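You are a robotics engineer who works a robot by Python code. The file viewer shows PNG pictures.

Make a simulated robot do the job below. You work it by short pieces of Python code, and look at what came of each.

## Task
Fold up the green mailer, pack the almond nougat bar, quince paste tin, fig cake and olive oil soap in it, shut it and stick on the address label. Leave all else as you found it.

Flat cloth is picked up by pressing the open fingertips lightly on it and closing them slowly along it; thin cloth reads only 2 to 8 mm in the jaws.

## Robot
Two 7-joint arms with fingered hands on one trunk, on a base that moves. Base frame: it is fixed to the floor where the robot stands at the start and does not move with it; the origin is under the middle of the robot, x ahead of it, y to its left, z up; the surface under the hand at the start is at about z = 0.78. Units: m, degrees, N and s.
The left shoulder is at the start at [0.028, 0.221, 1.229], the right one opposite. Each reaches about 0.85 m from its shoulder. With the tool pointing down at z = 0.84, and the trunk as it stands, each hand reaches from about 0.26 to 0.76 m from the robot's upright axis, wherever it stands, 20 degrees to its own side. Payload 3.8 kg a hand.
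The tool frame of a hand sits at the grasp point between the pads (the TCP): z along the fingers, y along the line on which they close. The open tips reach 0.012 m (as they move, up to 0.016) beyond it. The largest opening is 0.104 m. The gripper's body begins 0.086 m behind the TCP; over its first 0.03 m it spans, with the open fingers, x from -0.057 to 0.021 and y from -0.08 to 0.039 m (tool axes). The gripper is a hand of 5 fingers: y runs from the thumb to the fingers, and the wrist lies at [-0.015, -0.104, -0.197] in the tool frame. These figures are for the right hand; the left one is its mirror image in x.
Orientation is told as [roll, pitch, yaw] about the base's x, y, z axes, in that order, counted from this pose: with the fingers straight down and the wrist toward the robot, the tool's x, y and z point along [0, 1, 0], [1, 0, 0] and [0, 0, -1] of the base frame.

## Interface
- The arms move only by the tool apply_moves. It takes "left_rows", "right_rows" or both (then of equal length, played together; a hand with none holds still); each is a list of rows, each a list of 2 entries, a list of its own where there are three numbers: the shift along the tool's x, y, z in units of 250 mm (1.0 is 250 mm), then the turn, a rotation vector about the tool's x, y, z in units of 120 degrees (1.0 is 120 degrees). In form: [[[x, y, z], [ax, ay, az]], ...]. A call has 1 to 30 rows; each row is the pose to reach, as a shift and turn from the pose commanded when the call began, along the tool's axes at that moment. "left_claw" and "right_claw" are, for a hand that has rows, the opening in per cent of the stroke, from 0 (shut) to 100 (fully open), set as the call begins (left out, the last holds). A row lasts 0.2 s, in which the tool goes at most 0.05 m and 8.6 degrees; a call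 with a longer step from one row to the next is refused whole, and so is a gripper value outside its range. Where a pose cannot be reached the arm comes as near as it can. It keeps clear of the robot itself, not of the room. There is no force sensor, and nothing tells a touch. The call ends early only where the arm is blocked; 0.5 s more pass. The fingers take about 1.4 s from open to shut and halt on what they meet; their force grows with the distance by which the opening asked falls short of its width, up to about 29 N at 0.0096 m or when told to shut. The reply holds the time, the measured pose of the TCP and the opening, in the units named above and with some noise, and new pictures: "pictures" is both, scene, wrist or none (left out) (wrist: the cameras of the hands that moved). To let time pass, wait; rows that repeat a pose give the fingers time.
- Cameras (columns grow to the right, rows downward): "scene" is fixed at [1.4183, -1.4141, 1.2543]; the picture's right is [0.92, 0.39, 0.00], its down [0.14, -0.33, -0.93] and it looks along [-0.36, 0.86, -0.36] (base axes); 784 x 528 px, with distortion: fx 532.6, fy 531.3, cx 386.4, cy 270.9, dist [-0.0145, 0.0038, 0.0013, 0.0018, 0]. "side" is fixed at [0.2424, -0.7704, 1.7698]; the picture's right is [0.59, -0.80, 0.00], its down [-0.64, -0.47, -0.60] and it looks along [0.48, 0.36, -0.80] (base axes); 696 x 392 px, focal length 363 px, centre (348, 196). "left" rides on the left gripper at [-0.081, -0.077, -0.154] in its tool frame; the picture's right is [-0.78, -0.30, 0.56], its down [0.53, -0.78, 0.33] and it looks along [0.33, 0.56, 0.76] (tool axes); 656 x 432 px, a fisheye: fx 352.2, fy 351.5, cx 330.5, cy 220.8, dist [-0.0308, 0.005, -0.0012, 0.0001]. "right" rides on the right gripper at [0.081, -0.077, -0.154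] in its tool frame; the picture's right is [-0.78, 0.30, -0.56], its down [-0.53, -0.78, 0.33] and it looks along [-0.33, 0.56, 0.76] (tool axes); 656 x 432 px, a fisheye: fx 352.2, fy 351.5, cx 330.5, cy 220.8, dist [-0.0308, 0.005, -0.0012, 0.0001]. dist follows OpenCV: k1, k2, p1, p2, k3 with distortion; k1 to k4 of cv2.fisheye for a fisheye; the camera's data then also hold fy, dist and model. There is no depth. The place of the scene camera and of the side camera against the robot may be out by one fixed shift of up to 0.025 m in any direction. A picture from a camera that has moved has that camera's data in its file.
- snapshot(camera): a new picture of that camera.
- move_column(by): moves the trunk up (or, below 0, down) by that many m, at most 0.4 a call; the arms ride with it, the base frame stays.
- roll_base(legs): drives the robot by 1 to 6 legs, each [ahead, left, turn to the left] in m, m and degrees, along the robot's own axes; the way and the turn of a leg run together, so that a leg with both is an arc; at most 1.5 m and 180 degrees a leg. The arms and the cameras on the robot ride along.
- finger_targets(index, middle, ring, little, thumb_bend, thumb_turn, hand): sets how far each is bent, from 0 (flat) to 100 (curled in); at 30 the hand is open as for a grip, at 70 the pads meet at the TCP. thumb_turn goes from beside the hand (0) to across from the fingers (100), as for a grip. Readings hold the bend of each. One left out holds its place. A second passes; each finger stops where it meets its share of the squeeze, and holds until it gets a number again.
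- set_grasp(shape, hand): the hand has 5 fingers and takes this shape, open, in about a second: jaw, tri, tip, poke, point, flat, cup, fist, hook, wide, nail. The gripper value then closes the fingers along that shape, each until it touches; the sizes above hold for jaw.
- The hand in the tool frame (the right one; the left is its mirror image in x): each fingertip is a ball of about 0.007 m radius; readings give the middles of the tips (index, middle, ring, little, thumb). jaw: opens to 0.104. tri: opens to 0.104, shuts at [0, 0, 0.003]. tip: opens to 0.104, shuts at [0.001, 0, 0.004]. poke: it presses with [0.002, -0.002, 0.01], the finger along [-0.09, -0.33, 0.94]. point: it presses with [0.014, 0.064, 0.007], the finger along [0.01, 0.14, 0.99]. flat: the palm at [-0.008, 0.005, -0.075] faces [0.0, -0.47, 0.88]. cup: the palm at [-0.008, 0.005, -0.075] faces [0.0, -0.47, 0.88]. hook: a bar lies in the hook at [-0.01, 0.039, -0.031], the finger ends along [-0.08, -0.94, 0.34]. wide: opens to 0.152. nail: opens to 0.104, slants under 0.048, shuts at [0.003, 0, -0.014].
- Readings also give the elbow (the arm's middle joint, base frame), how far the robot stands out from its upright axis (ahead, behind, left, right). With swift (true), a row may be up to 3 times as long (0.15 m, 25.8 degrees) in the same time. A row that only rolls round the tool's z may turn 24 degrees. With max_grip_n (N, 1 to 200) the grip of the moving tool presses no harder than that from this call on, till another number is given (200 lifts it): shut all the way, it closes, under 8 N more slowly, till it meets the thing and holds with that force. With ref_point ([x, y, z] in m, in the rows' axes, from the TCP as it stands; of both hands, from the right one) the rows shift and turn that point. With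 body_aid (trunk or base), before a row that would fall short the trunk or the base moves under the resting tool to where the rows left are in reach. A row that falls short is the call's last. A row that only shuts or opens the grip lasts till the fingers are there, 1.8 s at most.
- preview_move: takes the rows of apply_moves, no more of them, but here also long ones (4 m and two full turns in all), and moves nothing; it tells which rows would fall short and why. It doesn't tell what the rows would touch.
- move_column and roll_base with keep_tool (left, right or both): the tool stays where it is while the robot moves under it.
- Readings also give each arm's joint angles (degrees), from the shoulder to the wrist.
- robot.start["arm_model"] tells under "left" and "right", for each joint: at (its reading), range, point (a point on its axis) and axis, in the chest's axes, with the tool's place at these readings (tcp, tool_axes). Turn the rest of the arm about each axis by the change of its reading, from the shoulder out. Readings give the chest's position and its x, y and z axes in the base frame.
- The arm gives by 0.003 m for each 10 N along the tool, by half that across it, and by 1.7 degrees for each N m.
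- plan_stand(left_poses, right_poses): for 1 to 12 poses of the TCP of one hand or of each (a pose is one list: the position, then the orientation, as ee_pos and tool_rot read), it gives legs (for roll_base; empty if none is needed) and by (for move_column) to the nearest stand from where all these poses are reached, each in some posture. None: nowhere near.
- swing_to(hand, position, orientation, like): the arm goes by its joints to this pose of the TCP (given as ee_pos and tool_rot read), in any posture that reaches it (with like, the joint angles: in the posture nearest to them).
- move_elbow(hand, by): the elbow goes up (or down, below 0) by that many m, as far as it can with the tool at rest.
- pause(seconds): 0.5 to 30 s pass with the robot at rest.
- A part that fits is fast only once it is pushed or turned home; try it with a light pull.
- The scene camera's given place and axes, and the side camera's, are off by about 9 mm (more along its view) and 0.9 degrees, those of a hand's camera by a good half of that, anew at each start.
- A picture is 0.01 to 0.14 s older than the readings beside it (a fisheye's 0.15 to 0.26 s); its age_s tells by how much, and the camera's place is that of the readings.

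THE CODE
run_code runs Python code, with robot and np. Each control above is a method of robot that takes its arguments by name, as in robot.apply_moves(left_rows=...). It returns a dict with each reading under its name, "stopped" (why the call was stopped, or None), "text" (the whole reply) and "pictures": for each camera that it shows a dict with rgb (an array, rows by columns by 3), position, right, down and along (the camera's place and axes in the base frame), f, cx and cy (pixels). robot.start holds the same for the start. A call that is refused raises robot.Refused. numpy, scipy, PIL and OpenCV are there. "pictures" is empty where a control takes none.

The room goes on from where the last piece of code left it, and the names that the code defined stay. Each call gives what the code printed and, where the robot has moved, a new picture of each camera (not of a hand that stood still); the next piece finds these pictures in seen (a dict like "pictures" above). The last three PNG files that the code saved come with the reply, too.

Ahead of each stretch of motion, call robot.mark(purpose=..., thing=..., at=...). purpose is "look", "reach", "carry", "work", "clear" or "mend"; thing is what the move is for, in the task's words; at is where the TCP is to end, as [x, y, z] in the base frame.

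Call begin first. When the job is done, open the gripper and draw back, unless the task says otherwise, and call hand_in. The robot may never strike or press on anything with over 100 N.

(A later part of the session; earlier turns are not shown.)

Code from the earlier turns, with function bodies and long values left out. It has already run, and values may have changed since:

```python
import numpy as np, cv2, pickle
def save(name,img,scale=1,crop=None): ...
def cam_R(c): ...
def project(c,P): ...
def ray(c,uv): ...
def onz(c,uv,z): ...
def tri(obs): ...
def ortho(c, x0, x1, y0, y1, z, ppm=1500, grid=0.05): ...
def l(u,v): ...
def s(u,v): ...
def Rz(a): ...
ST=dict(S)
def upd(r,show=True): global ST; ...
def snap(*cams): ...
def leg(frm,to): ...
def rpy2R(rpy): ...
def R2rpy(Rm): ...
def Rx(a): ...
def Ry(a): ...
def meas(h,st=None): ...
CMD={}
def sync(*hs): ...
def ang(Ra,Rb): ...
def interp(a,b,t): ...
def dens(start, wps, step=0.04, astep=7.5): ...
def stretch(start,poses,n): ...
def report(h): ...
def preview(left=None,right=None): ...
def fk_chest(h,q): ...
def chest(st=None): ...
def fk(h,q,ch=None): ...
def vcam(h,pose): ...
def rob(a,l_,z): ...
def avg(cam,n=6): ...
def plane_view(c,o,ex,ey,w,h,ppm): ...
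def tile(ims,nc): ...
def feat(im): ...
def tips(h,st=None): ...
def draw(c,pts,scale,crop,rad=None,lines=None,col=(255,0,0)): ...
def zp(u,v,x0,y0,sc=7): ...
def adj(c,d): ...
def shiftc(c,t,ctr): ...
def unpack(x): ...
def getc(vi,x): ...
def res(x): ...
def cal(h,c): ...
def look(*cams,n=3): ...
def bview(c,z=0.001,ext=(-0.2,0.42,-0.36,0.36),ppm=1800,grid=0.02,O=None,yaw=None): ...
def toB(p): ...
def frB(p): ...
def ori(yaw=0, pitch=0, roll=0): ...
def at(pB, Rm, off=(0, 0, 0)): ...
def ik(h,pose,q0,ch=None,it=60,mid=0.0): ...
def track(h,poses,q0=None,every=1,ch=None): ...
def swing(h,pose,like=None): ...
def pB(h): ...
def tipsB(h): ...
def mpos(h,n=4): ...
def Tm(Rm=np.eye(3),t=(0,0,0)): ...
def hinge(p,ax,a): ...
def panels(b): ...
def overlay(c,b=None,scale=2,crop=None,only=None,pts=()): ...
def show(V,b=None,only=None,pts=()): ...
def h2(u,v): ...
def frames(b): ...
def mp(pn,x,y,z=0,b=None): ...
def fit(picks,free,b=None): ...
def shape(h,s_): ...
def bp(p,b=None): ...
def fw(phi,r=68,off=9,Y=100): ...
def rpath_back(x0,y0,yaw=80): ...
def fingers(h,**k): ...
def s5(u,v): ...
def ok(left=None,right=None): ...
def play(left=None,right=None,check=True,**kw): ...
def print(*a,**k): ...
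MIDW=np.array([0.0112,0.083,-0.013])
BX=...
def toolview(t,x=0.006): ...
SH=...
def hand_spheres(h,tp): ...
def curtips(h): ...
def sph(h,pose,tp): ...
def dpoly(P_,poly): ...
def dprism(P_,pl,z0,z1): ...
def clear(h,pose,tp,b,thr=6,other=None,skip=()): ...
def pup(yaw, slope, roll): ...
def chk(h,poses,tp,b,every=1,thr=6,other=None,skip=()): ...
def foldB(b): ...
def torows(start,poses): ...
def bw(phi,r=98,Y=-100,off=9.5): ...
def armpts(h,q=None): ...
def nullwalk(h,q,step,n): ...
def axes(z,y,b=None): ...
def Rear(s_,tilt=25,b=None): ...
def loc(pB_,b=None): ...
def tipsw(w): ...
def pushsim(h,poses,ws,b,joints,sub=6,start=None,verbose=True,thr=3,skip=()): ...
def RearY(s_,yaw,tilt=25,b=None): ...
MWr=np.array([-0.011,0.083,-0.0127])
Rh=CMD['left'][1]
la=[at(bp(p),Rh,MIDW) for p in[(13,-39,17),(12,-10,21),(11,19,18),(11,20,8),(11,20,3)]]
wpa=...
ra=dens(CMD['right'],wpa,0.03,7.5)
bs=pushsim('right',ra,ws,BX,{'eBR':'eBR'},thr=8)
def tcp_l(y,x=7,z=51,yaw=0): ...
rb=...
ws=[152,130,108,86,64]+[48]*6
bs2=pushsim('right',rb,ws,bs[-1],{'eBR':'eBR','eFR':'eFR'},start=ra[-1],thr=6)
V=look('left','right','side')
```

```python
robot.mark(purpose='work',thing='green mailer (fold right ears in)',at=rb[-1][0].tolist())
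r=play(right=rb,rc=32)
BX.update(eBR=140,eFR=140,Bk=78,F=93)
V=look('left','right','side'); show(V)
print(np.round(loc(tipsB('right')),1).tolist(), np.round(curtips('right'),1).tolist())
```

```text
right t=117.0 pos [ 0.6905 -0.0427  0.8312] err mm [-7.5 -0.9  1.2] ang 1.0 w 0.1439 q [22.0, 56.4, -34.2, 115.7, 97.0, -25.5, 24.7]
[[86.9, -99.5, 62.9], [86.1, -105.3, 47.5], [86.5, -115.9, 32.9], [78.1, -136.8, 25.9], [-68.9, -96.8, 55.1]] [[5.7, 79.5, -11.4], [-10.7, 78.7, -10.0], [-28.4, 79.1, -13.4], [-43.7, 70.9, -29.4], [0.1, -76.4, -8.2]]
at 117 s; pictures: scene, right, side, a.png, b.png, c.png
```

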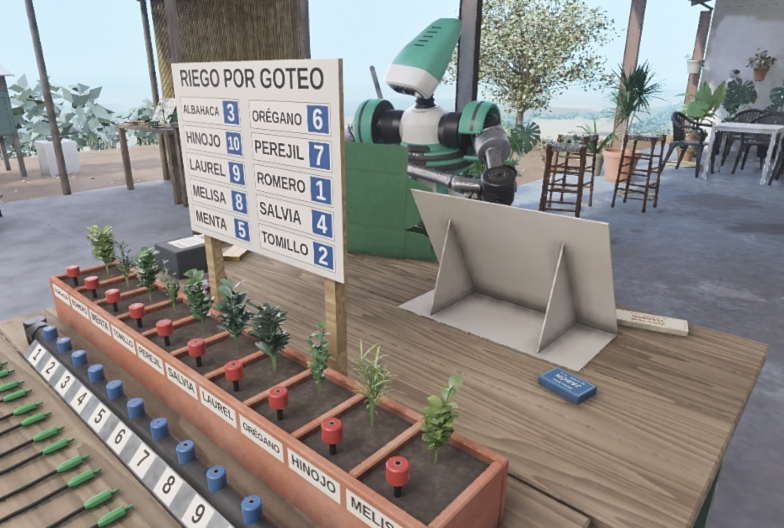

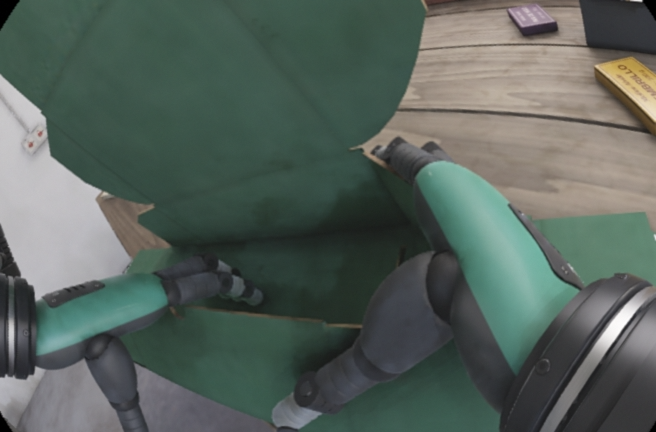

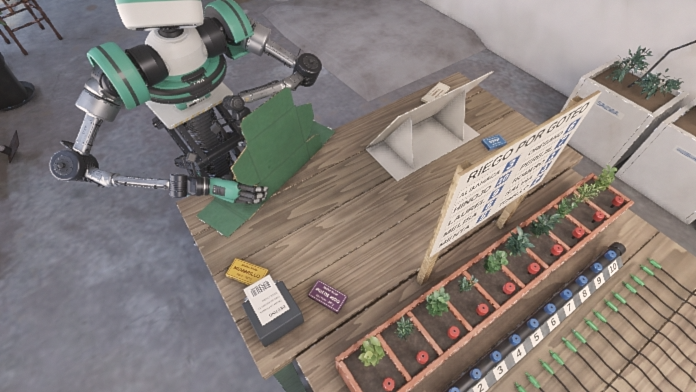

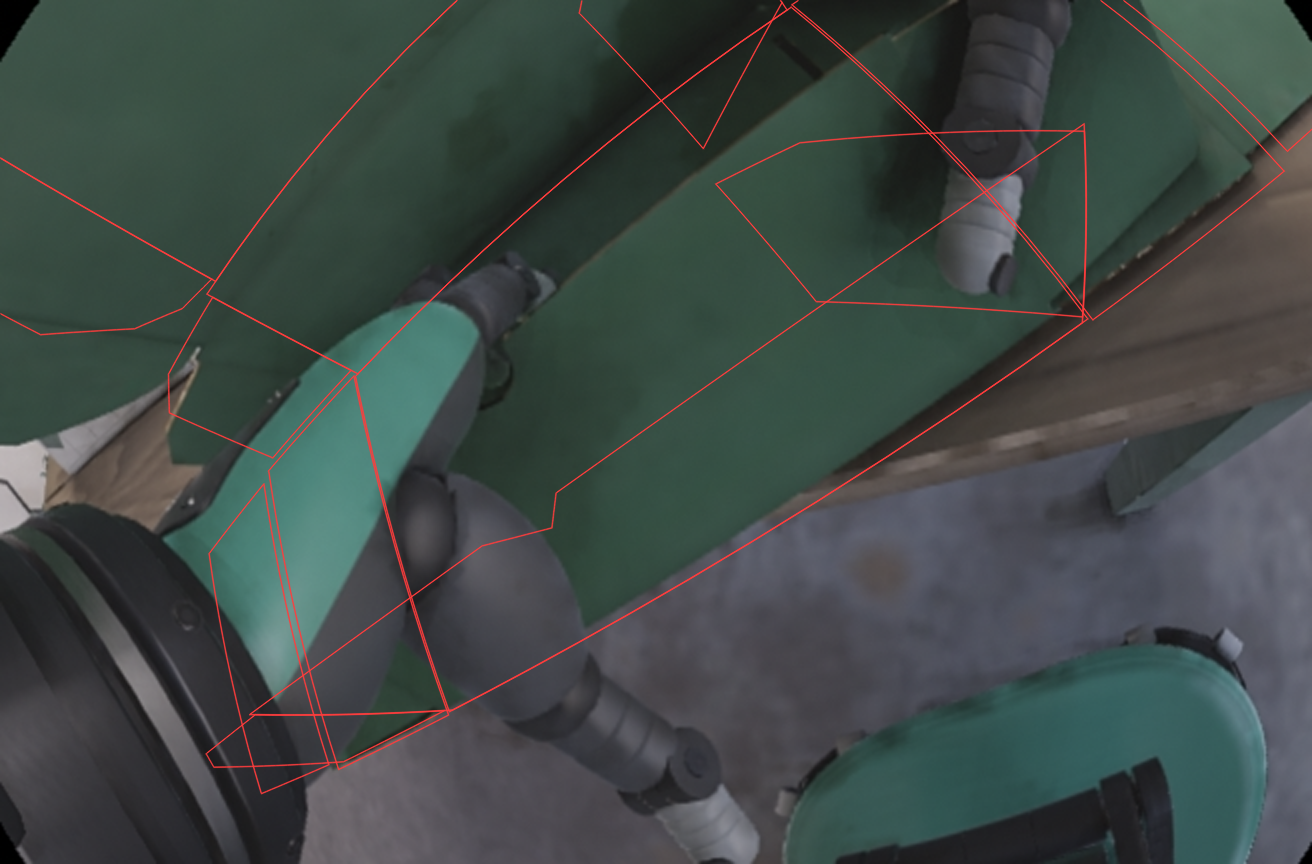

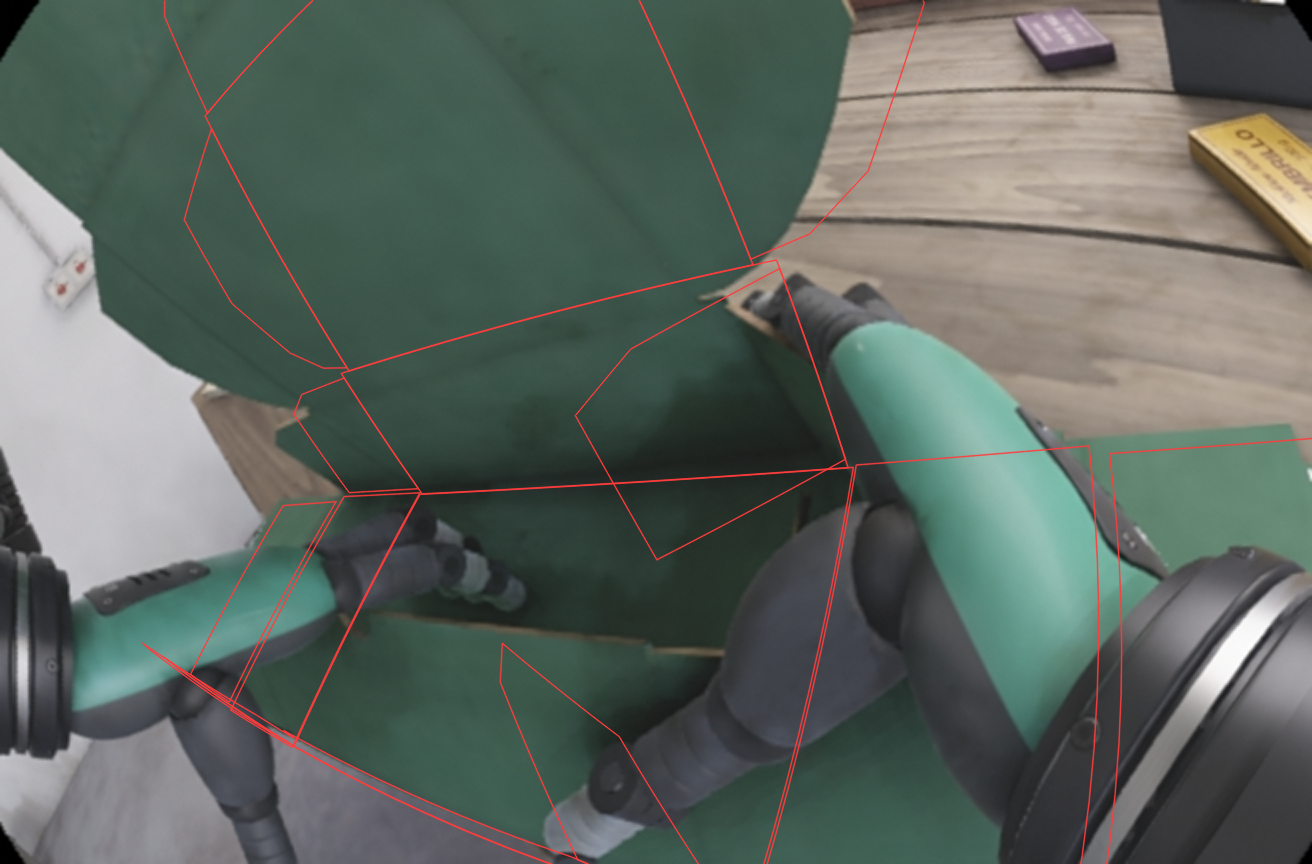

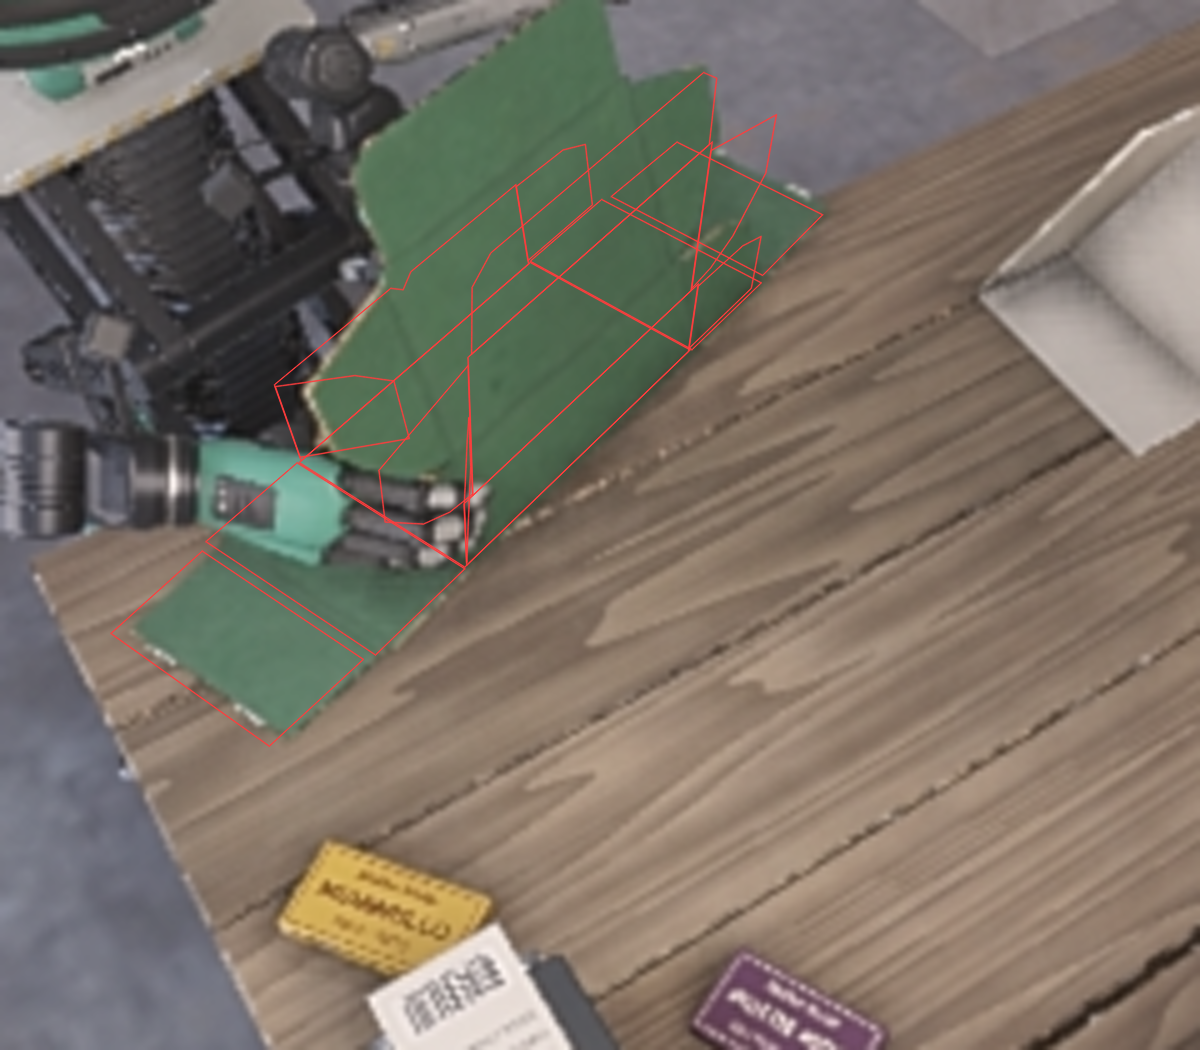

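```python
print(r['text'])
Lc,Rc,Sc=V['left'],V['right'],V['side']
picks=[(Lc,h2(1250,165),'sR',(-80,-208)),(Lc,h2(888,36),'F',(-163,-120)),(Lc,h2(1197,155),'eFR',(-83,-196)),
(Rc,h2(1292,425),'iR',(74,-296)),(Rc,h2(648,643),'F',(-163,-120)),(Rc,h2(722,297),'Bk',(162,-120)),(Rc,h2(90,230),'tuck',(317,109)),
(Sc,s5(290,742),'iR',(74,-296)),(Sc,s5(128,634),'iR',(-74,-296)),(Sc,s5(818,207),'iL',(74,296)),(Sc,s5(700,68),'dL',(284,186)),(Sc,s5(305,392),'dR',(284,-186))]
b1=fit(picks,['x','y','yaw','F','Bk','eFR'],{**BX,'F':120,'Bk':95,'eFR':0,'eBR':15})
show(V,b1)
print(clear('right',meas('right'),curtips('right'),b1,8)); print(clear('left',meas('left'),curtips('left'),b1,8)); report('left')
```

```text
time_s: 117.0
left_ee_pos: [0.79, 0.0382, 0.7941]
left_tool_rot: [0.3, 10.2, -88.5]
left_grip_width: 0.152
left_shape: wide
left_bend: [14.0, 15.0, 13.0, 0.0, 0.0, 100.0]
left_fingertips: [[-0.0053, 0.0819, -0.0141], [0.0152, 0.0836, -0.0142], [0.028, 0.0837, -0.0176], [0.0457, 0.078, -0.0392], [-0.0002, -0.0841, -0.0156]]
left_joint angles: [70.6, 32.6, -82.6, 129.2, 37.2, -103.3, 97.1]
left_elbow: [1.1305, 0.0675, 0.9714]
right_ee_pos: [0.6905, -0.0427, 0.8312]
right_tool_rot: [64.7, -0.5, -89.0]
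right_grip_width: 0.1439
right_shape: wide
right_bend: [17.0, 18.0, 17.0, 10.0, 0.0, 100.0]
right_fingertips: [[0.0057, 0.0795, -0.0114], [-0.0107, 0.0787, -0.01], [-0.0284, 0.0791, -0.0134], [-0.0437, 0.0709, -0.0294], [0.0001, -0.0764, -0.0082]]
right_joint angles: [22.0, 56.4, -34.2, 115.7, 97.0, -25.5, 24.7]
right_elbow: [0.3527, 0.3484, 0.9373]
right joints allow a turn about the tool's z of: [0.0, 0.0]
trunk travel left (down, up): [-0.183, 0.273]
robot x, y, heading: [0.8207, 0.408, -97.8]
stands out: [0.559, 0.359, 0.409, 0.536]
chest position: [0.8143, 0.3827, 1.1093]
chest axes: [[-0.1354, -0.9718, -0.1932], [0.9904, -0.1382, 0.0012], [-0.0279, -0.1912, 0.9812]]
{'x': -82.6, 'y': 32.8, 'yaw': 10.0, 'F': 123.3, 'Bk': 99.3, 'eFR': 8.0} res [-0.3 -1.1 -0.6  0.8 -0.2  1.1 -0.3 -2.6  0.6  1.9  5.   6.4 -3.6 -5.5 -0.2  0.   0.3 -0.7  3.5  0.8  0.6 -0.4 -0.2  2.6]
{'middle1/eBR': -9, 'ring1/eBR': -9, 'little2/eBR': -8, 'index1/eBR': -7, 'littleT/eBR': -7, 'index2/eBR': -6, 'ring2/eBR': -5, 'index2/Bk': -4, 'middle2/Bk': -3, 'middle2/eBR': -3, 'ringT/eBR': -3, 'ringT/Bk': -2, 'middleT/Bk': -2, 'middleT/eBR': 0, 'indexT/Bk': 1, 'index2/dR': 2, 'index1/dR': 2, 'ring2/Bk': 4, 'palm/eFR': 4, 'little1/eBR': 4, 'thumb1/eFR': 6, 'indexT/eBR': 6}
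{'index1/F': -2, 'little1/F': -2, 'ring1/F': 0, 'middle1/F': 3, 'indexT/base': 4, 'middleT/base': 4, 'indexT/table': 6, 'middleT/table': 6, 'ringT/base': 7, 'little2/F': 7}
left t=117.0 pos [0.79   0.0382 0.7941] err mm [ 0.2 -3.1  6.1] ang 3.1 w 0.152 q [70.6, 32.6, -82.6, 129.2, 37.2, -103.3, 97.1]
at 117 s; pictures: a.png, b.png, c.png
```

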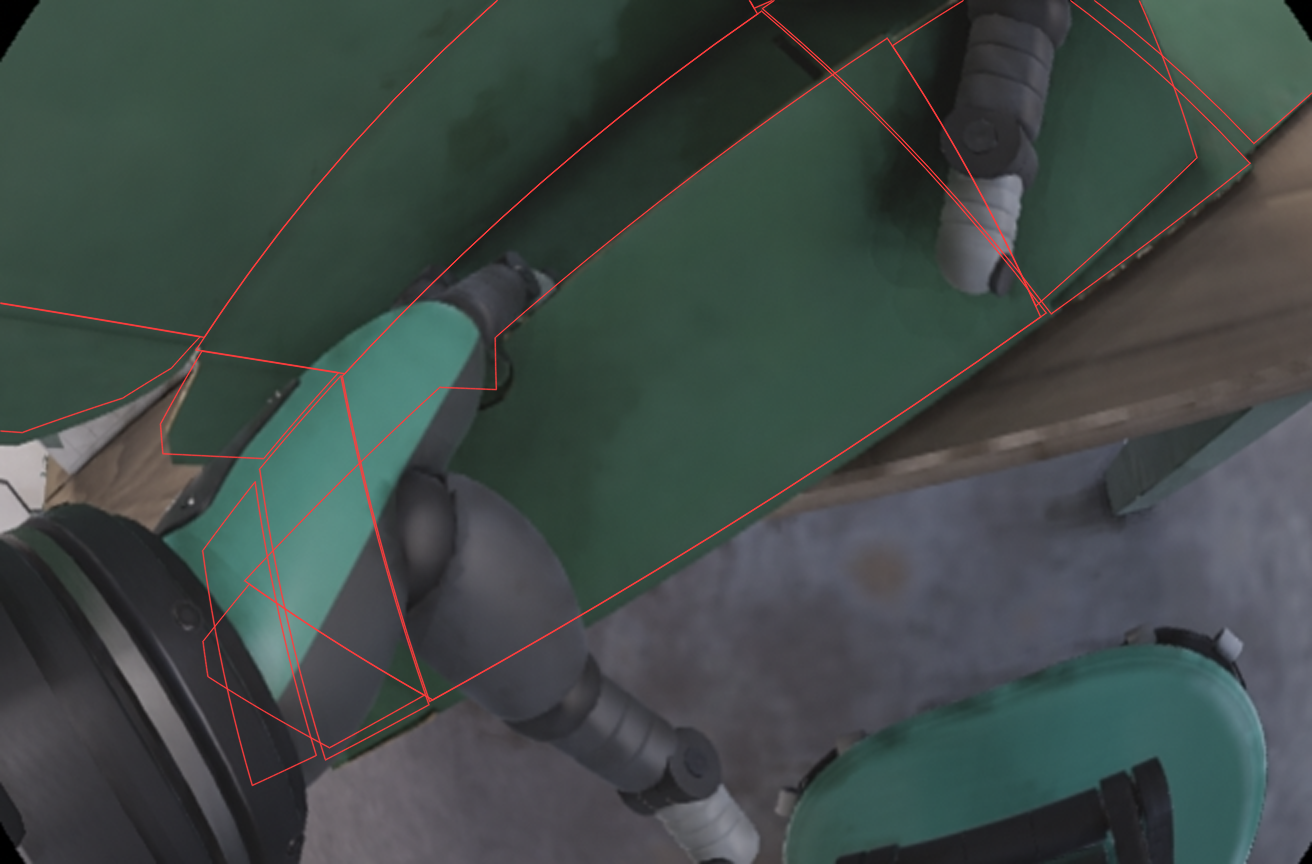

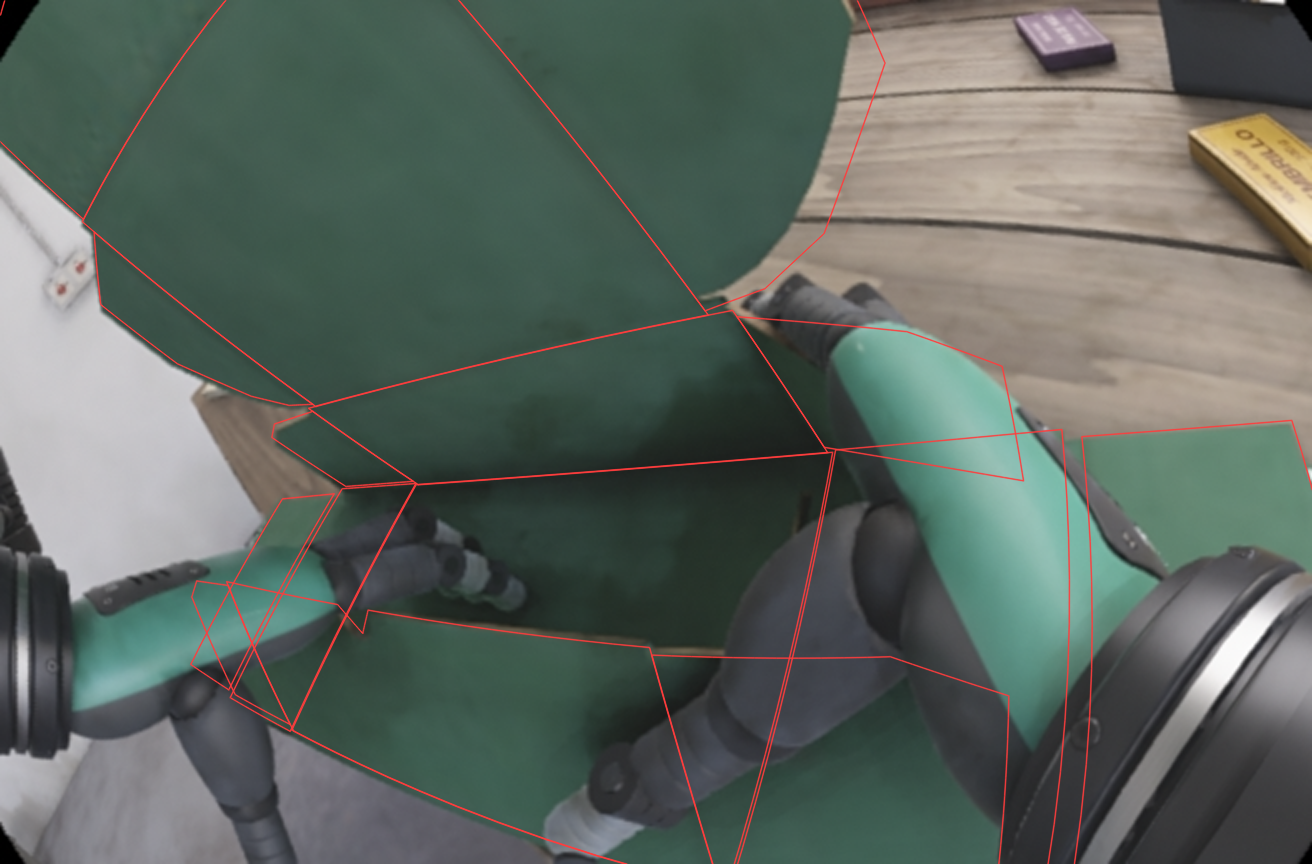

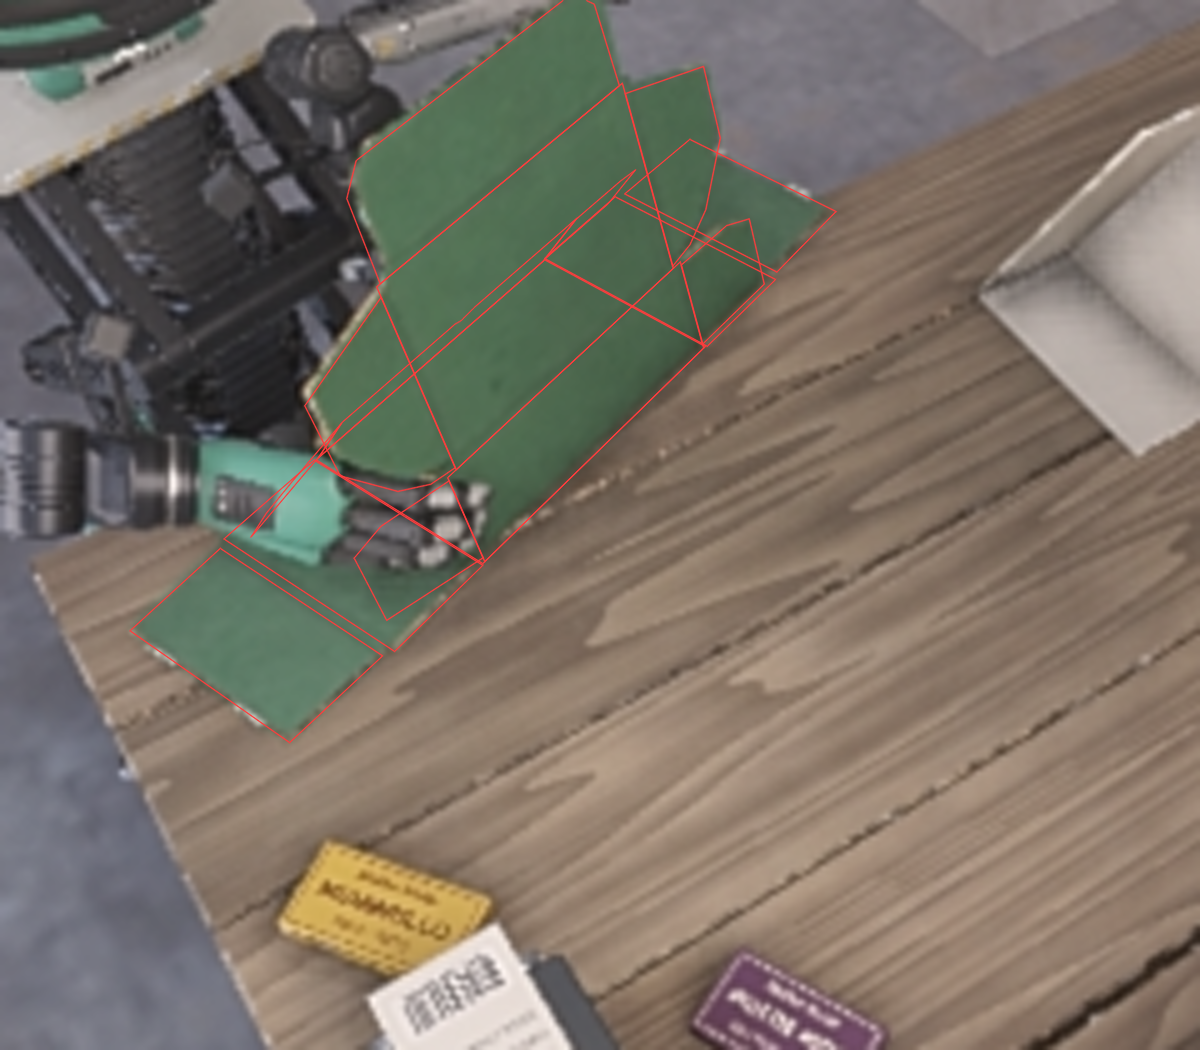

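```python
BX.update(x=-83.5,y=30.5,yaw=10,F=100,Bk=92,eBR=30,eFR=10)
pth=dens(CMD['right'],[tcp_l(-160,0)],0.022)
robot.mark(purpose='mend',thing='green mailer (right ears)',at=pth[-1][0].tolist())
r=play(right=pth)
print(ST['right_bend'],np.round(loc(tipsB('right')),1).tolist())
V=look('left','right','side'); show(V)
```

```text
right t=118.3 pos [ 0.6295 -0.0412  0.83  ] err mm [ 1.6  2.7 -0. ] ang 0.2 w 0.1391 q [14.8, 58.2, -22.3, 110.2, 113.9, -34.5, 8.0]
[20.0, 20.0, 20.0, 12.0, 0.0, 100.0] [[71.7, -164.3, 59.8], [75.0, -171.4, 44.0], [72.3, -179.6, 31.3], [66.5, -202.9, 24.9], [-76.1, -163.7, 53.2]]
at 118 s; pictures: scene, right, side, a.png, b.png, c.png
```

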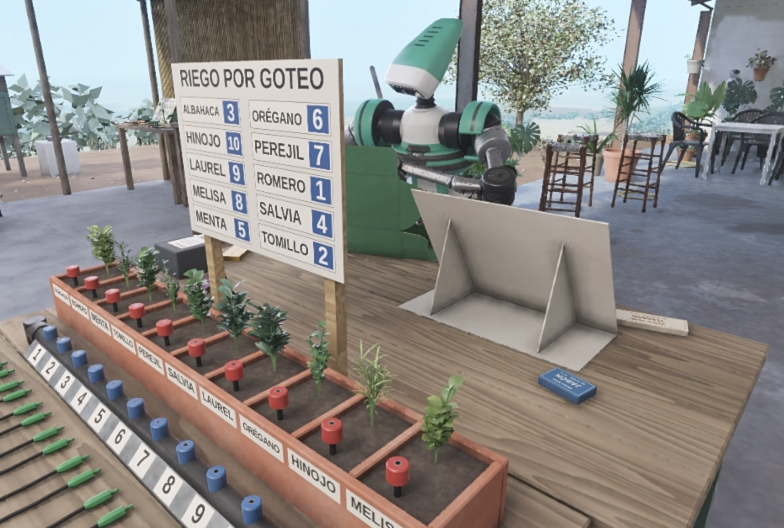

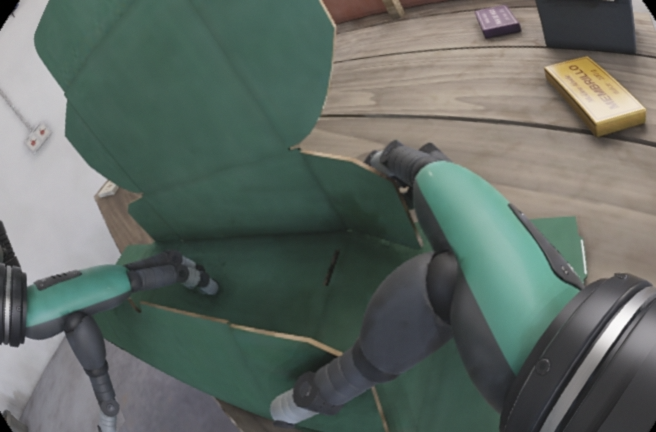

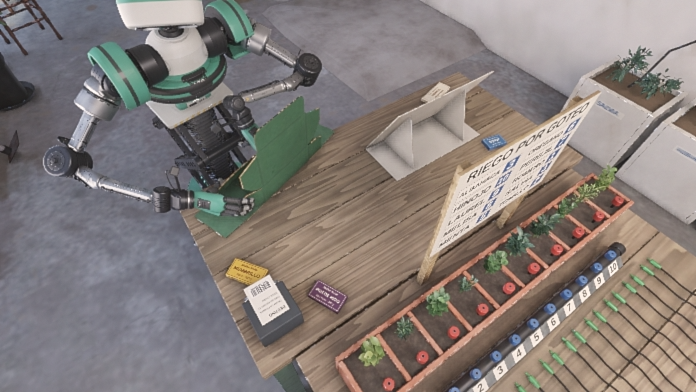

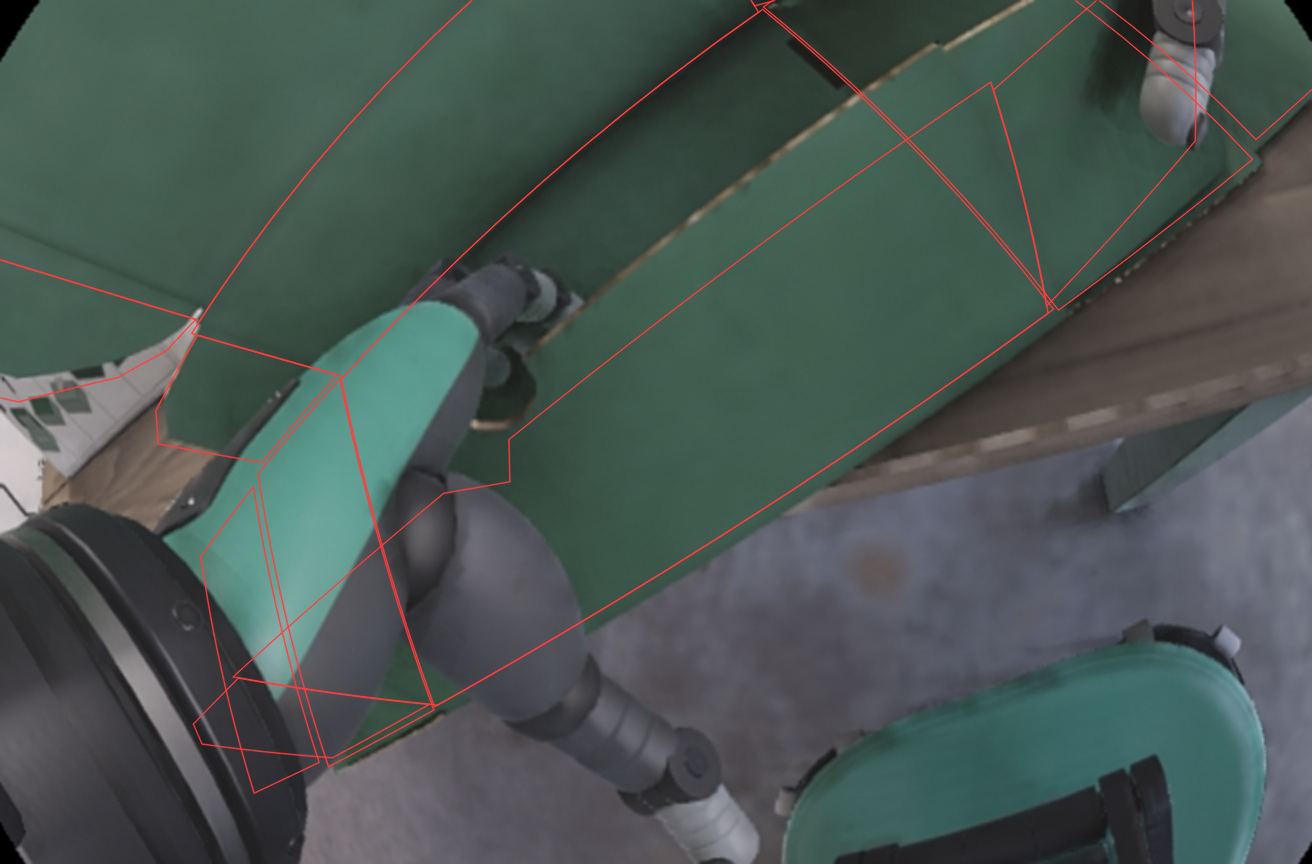

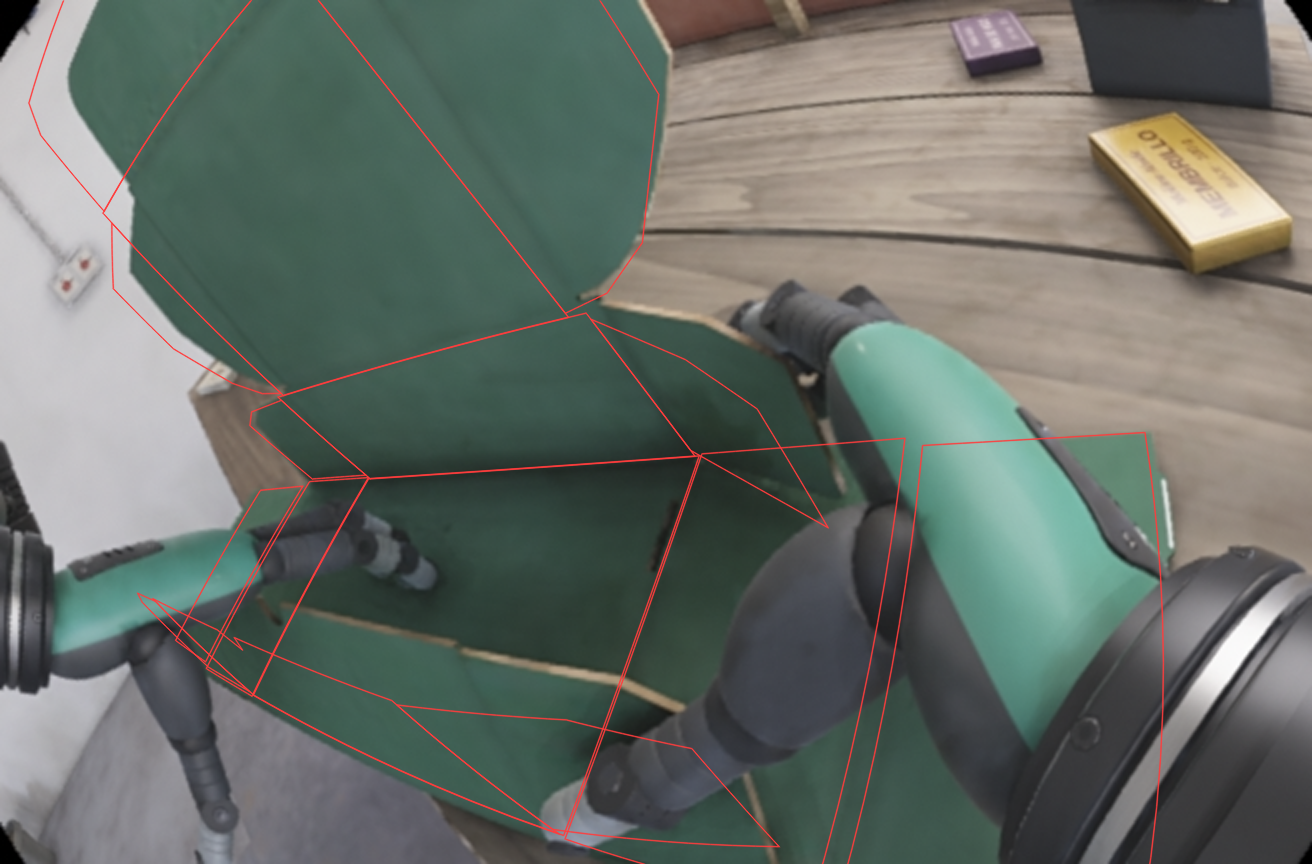

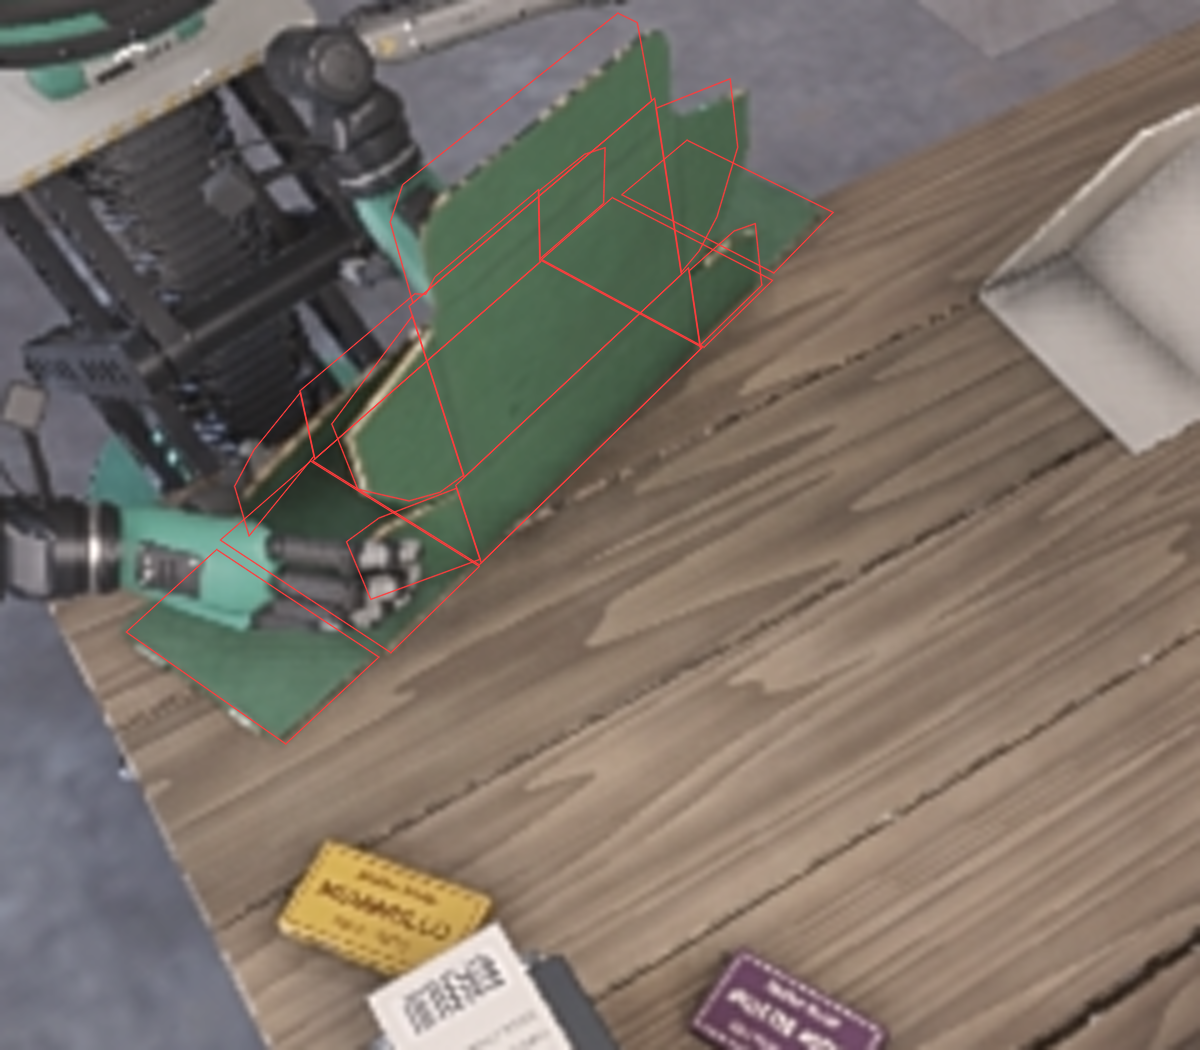

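```python
Lc,Rc,Sc=V['left'],V['right'],V['side']
picks=[(Lc,h2(1260,162),'sR',(-80,-208)),(Lc,h2(938,44),'F',(-163,-120)),(Lc,h2(1226,168),'eFR',(-83,-196)),(Lc,h2(765,8),'base',(79,-122)),
(Rc,h2(1150,433),'iR',(74,-296)),(Rc,h2(458,643),'F',(-163,-120)),(Rc,h2(625,679),'eFR',(-159,-172)),(Rc,h2(600,295),'Bk',(162,-120)),(Rc,h2(130,190),'tuck',(317,109)),(Rc,h2(712,320),'eBR',(157,-172)),(Rc,h2(843,495),'eBR',(83,-196)),(Rc,h2(670,55),'dR',(284,-186)),
(Sc,s5(284,742),'iR',(74,-296)),(Sc,s5(126,634),'iR',(-74,-296)),(Sc,s5(830,213),'iL',(74,296)),(Sc,s5(745,93),'dL',(284,186)),(Sc,s5(346,440),'dR',(284,-186))]
b1=fit(picks,['x','y','yaw','F','Bk','eFR','eBR'],{**BX,'F':112,'Bk':88,'eFR':0,'eBR':15})
show(V,b1)
print(clear('right',meas('right'),curtips('right'),b1,8)); print(clear('left',meas('left'),curtips('left'),b1,8)); report('left'); print(np.round(curtips('left'),1).tolist(),np.round(curtips('right'),1).tolist())
```

```text
{'x': -87.4, 'y': 26.9, 'yaw': 10.7, 'F': 117.9, 'Bk': 85.6, 'eFR': 3.1, 'eBR': 20.7} res [  1.7  -1.9  -1.5  -2.9   1.   -4.9   2.7   0.8   0.2   0.5  -2.    0.4  -1.4  -1.9  -1.6   2.6   0.3  -2.2  -0.3  -0.7   3.6   1.4 -46.3 -83.6  -0.5   0.6
  -1.2   0.1  -1.4  -0.7   0.5  -0.7   1.9   0.4]
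{'index2/eBR': -2, 'indexT/eBR': -2, 'index1/eBR': 1, 'thumb2/eFR': 4, 'thumb1/eFR': 4, 'middleT/eBR': 4, 'middle2/eBR': 5, 'ring2/eBR': 6, 'ringT/eBR': 6}
{'middleT/base': 2, 'indexT/base': 3, 'little1/F': 3, 'palm/F': 4, 'ring1/F': 4, 'middleT/table': 4, 'index1/F': 5, 'indexT/table': 5, 'ringT/base': 6, 'middle1/F': 7}
left t=118.3 pos [0.7902 0.0383 0.7937] err mm [ 0.4 -3.   5.7] ang 2.7 w 0.1515 q [70.6, 32.6, -82.5, 129.1, 37.4, -102.9, 96.6]
[[5.3, 81.9, -14.1], [-8.8, 83.9, -13.2], [-28.0, 83.7, -17.6], [-45.8, 78.0, -38.0], [0.2, -84.1, -15.6]] [[5.4, 74.3, -9.0], [-12.0, 77.6, -8.7], [-26.9, 75.0, -10.7], [-42.6, 69.2, -29.2], [-0.2, -73.4, -6.0]]
at 118 s; pictures: a.png, b.png, c.png
```

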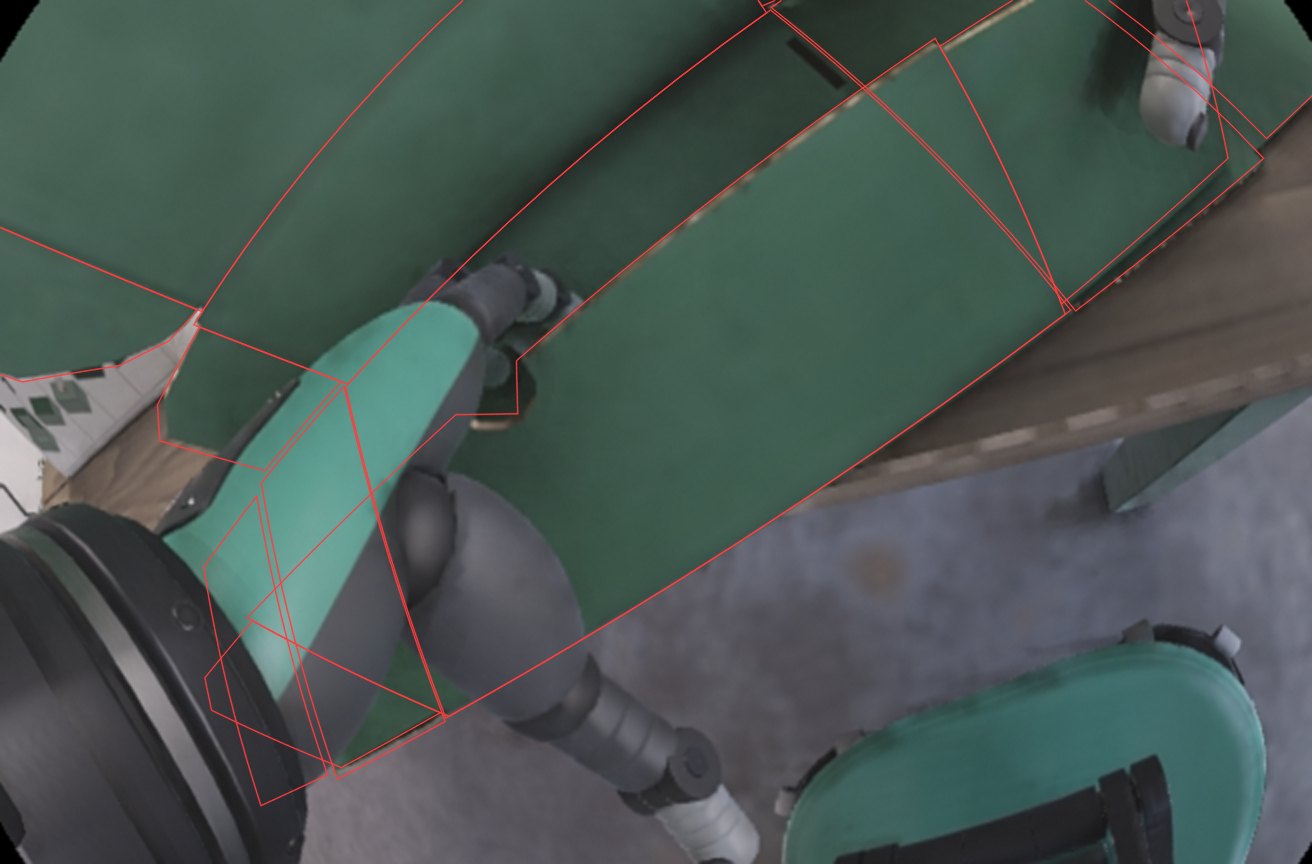

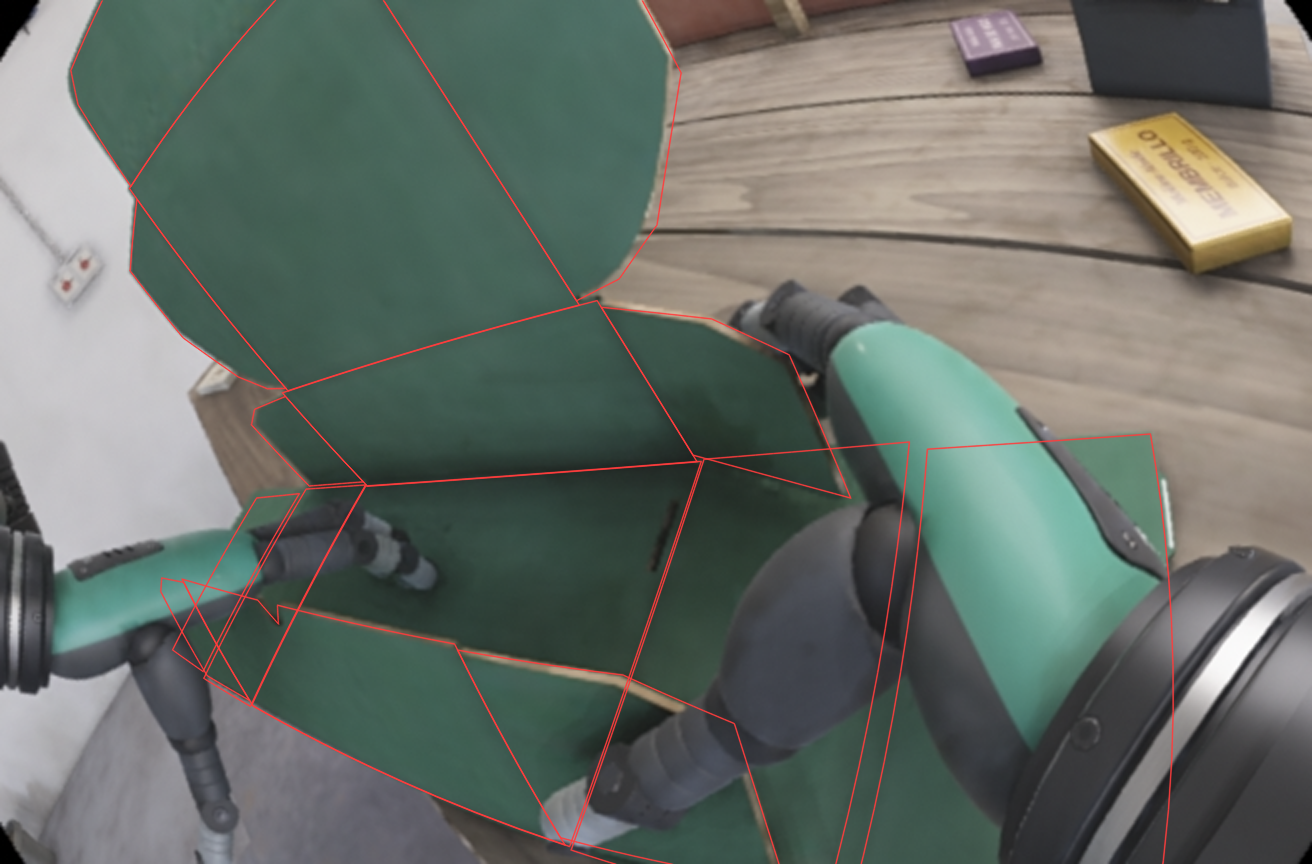

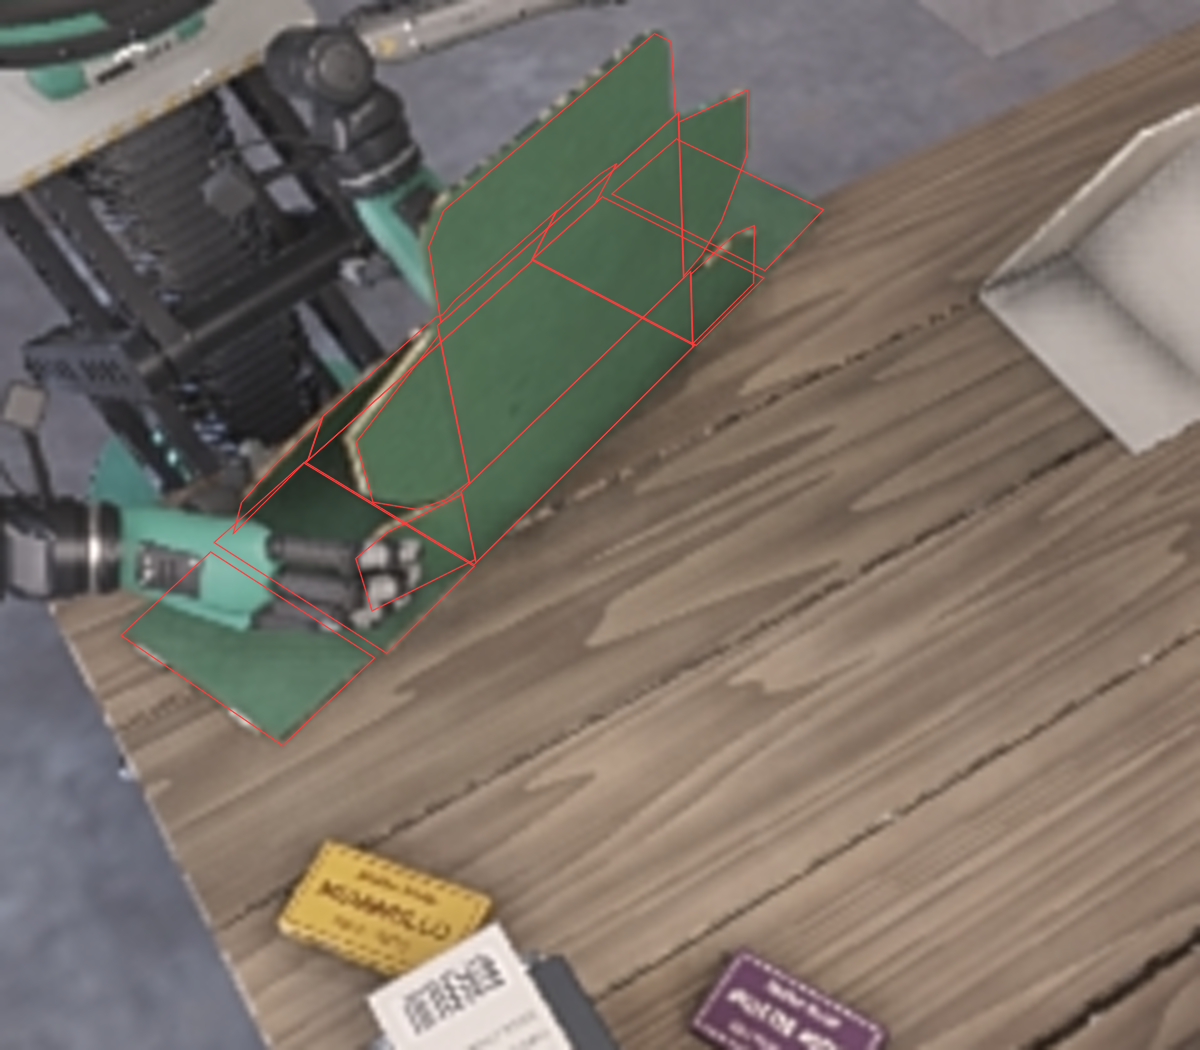

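```python
BX.update(x=-87.0,y=27.0,yaw=10.4,F=100,Bk=80,eBR=12,eFR=0)
pth=dens(CMD['right'],[at(bp((-8,-178,54)),RearY(-1,2)),at(bp((4,-222,66)),RearY(-1,12,28))],0.025,6)
chk('right',pth,'wide',BX,thr=4)
robot.mark(purpose='mend',thing='green mailer (right ears)',at=pth[-1][0].tolist())
r=play(right=pth,rc=100)
shape('right','point')
V=look('left','right','side'); show(V)
print(np.round(curtips('right'),1).tolist())
```

```text
right 0 {'indexT/eBR': -8, 'index2/eBR': -6, 'middleT/eBR': -5, 'middle2/eBR': -4, 'ringT/eBR': 1}
right 1 {'indexT/eBR': 0}
right t=119.6 pos [ 0.5642 -0.0451  0.846 ] err mm [1.  2.6 1. ] ang 0.1 w 0.151 q [24.8, 56.2, -19.4, 94.9, 121.4, -59.8, -4.1]
point [28.0, 98.0, 98.0, 96.0, 98.0, 59.0] [[0.0139, 0.0633, 0.0008], [-0.0093, -0.0083, -0.0534], [-0.0253, -0.0089, -0.0598], [-0.0371, -0.0104, -0.0605], [0.0182, 0.0328, -0.0288]]
[[13.9, 63.3, 0.8], [-9.3, -8.3, -53.4], [-25.3, -8.9, -59.8], [-37.1, -10.4, -60.5], [18.2, 32.8, -28.8]]
at 121 s; pictures: scene, right, side, a.png, b.png, c.png
```

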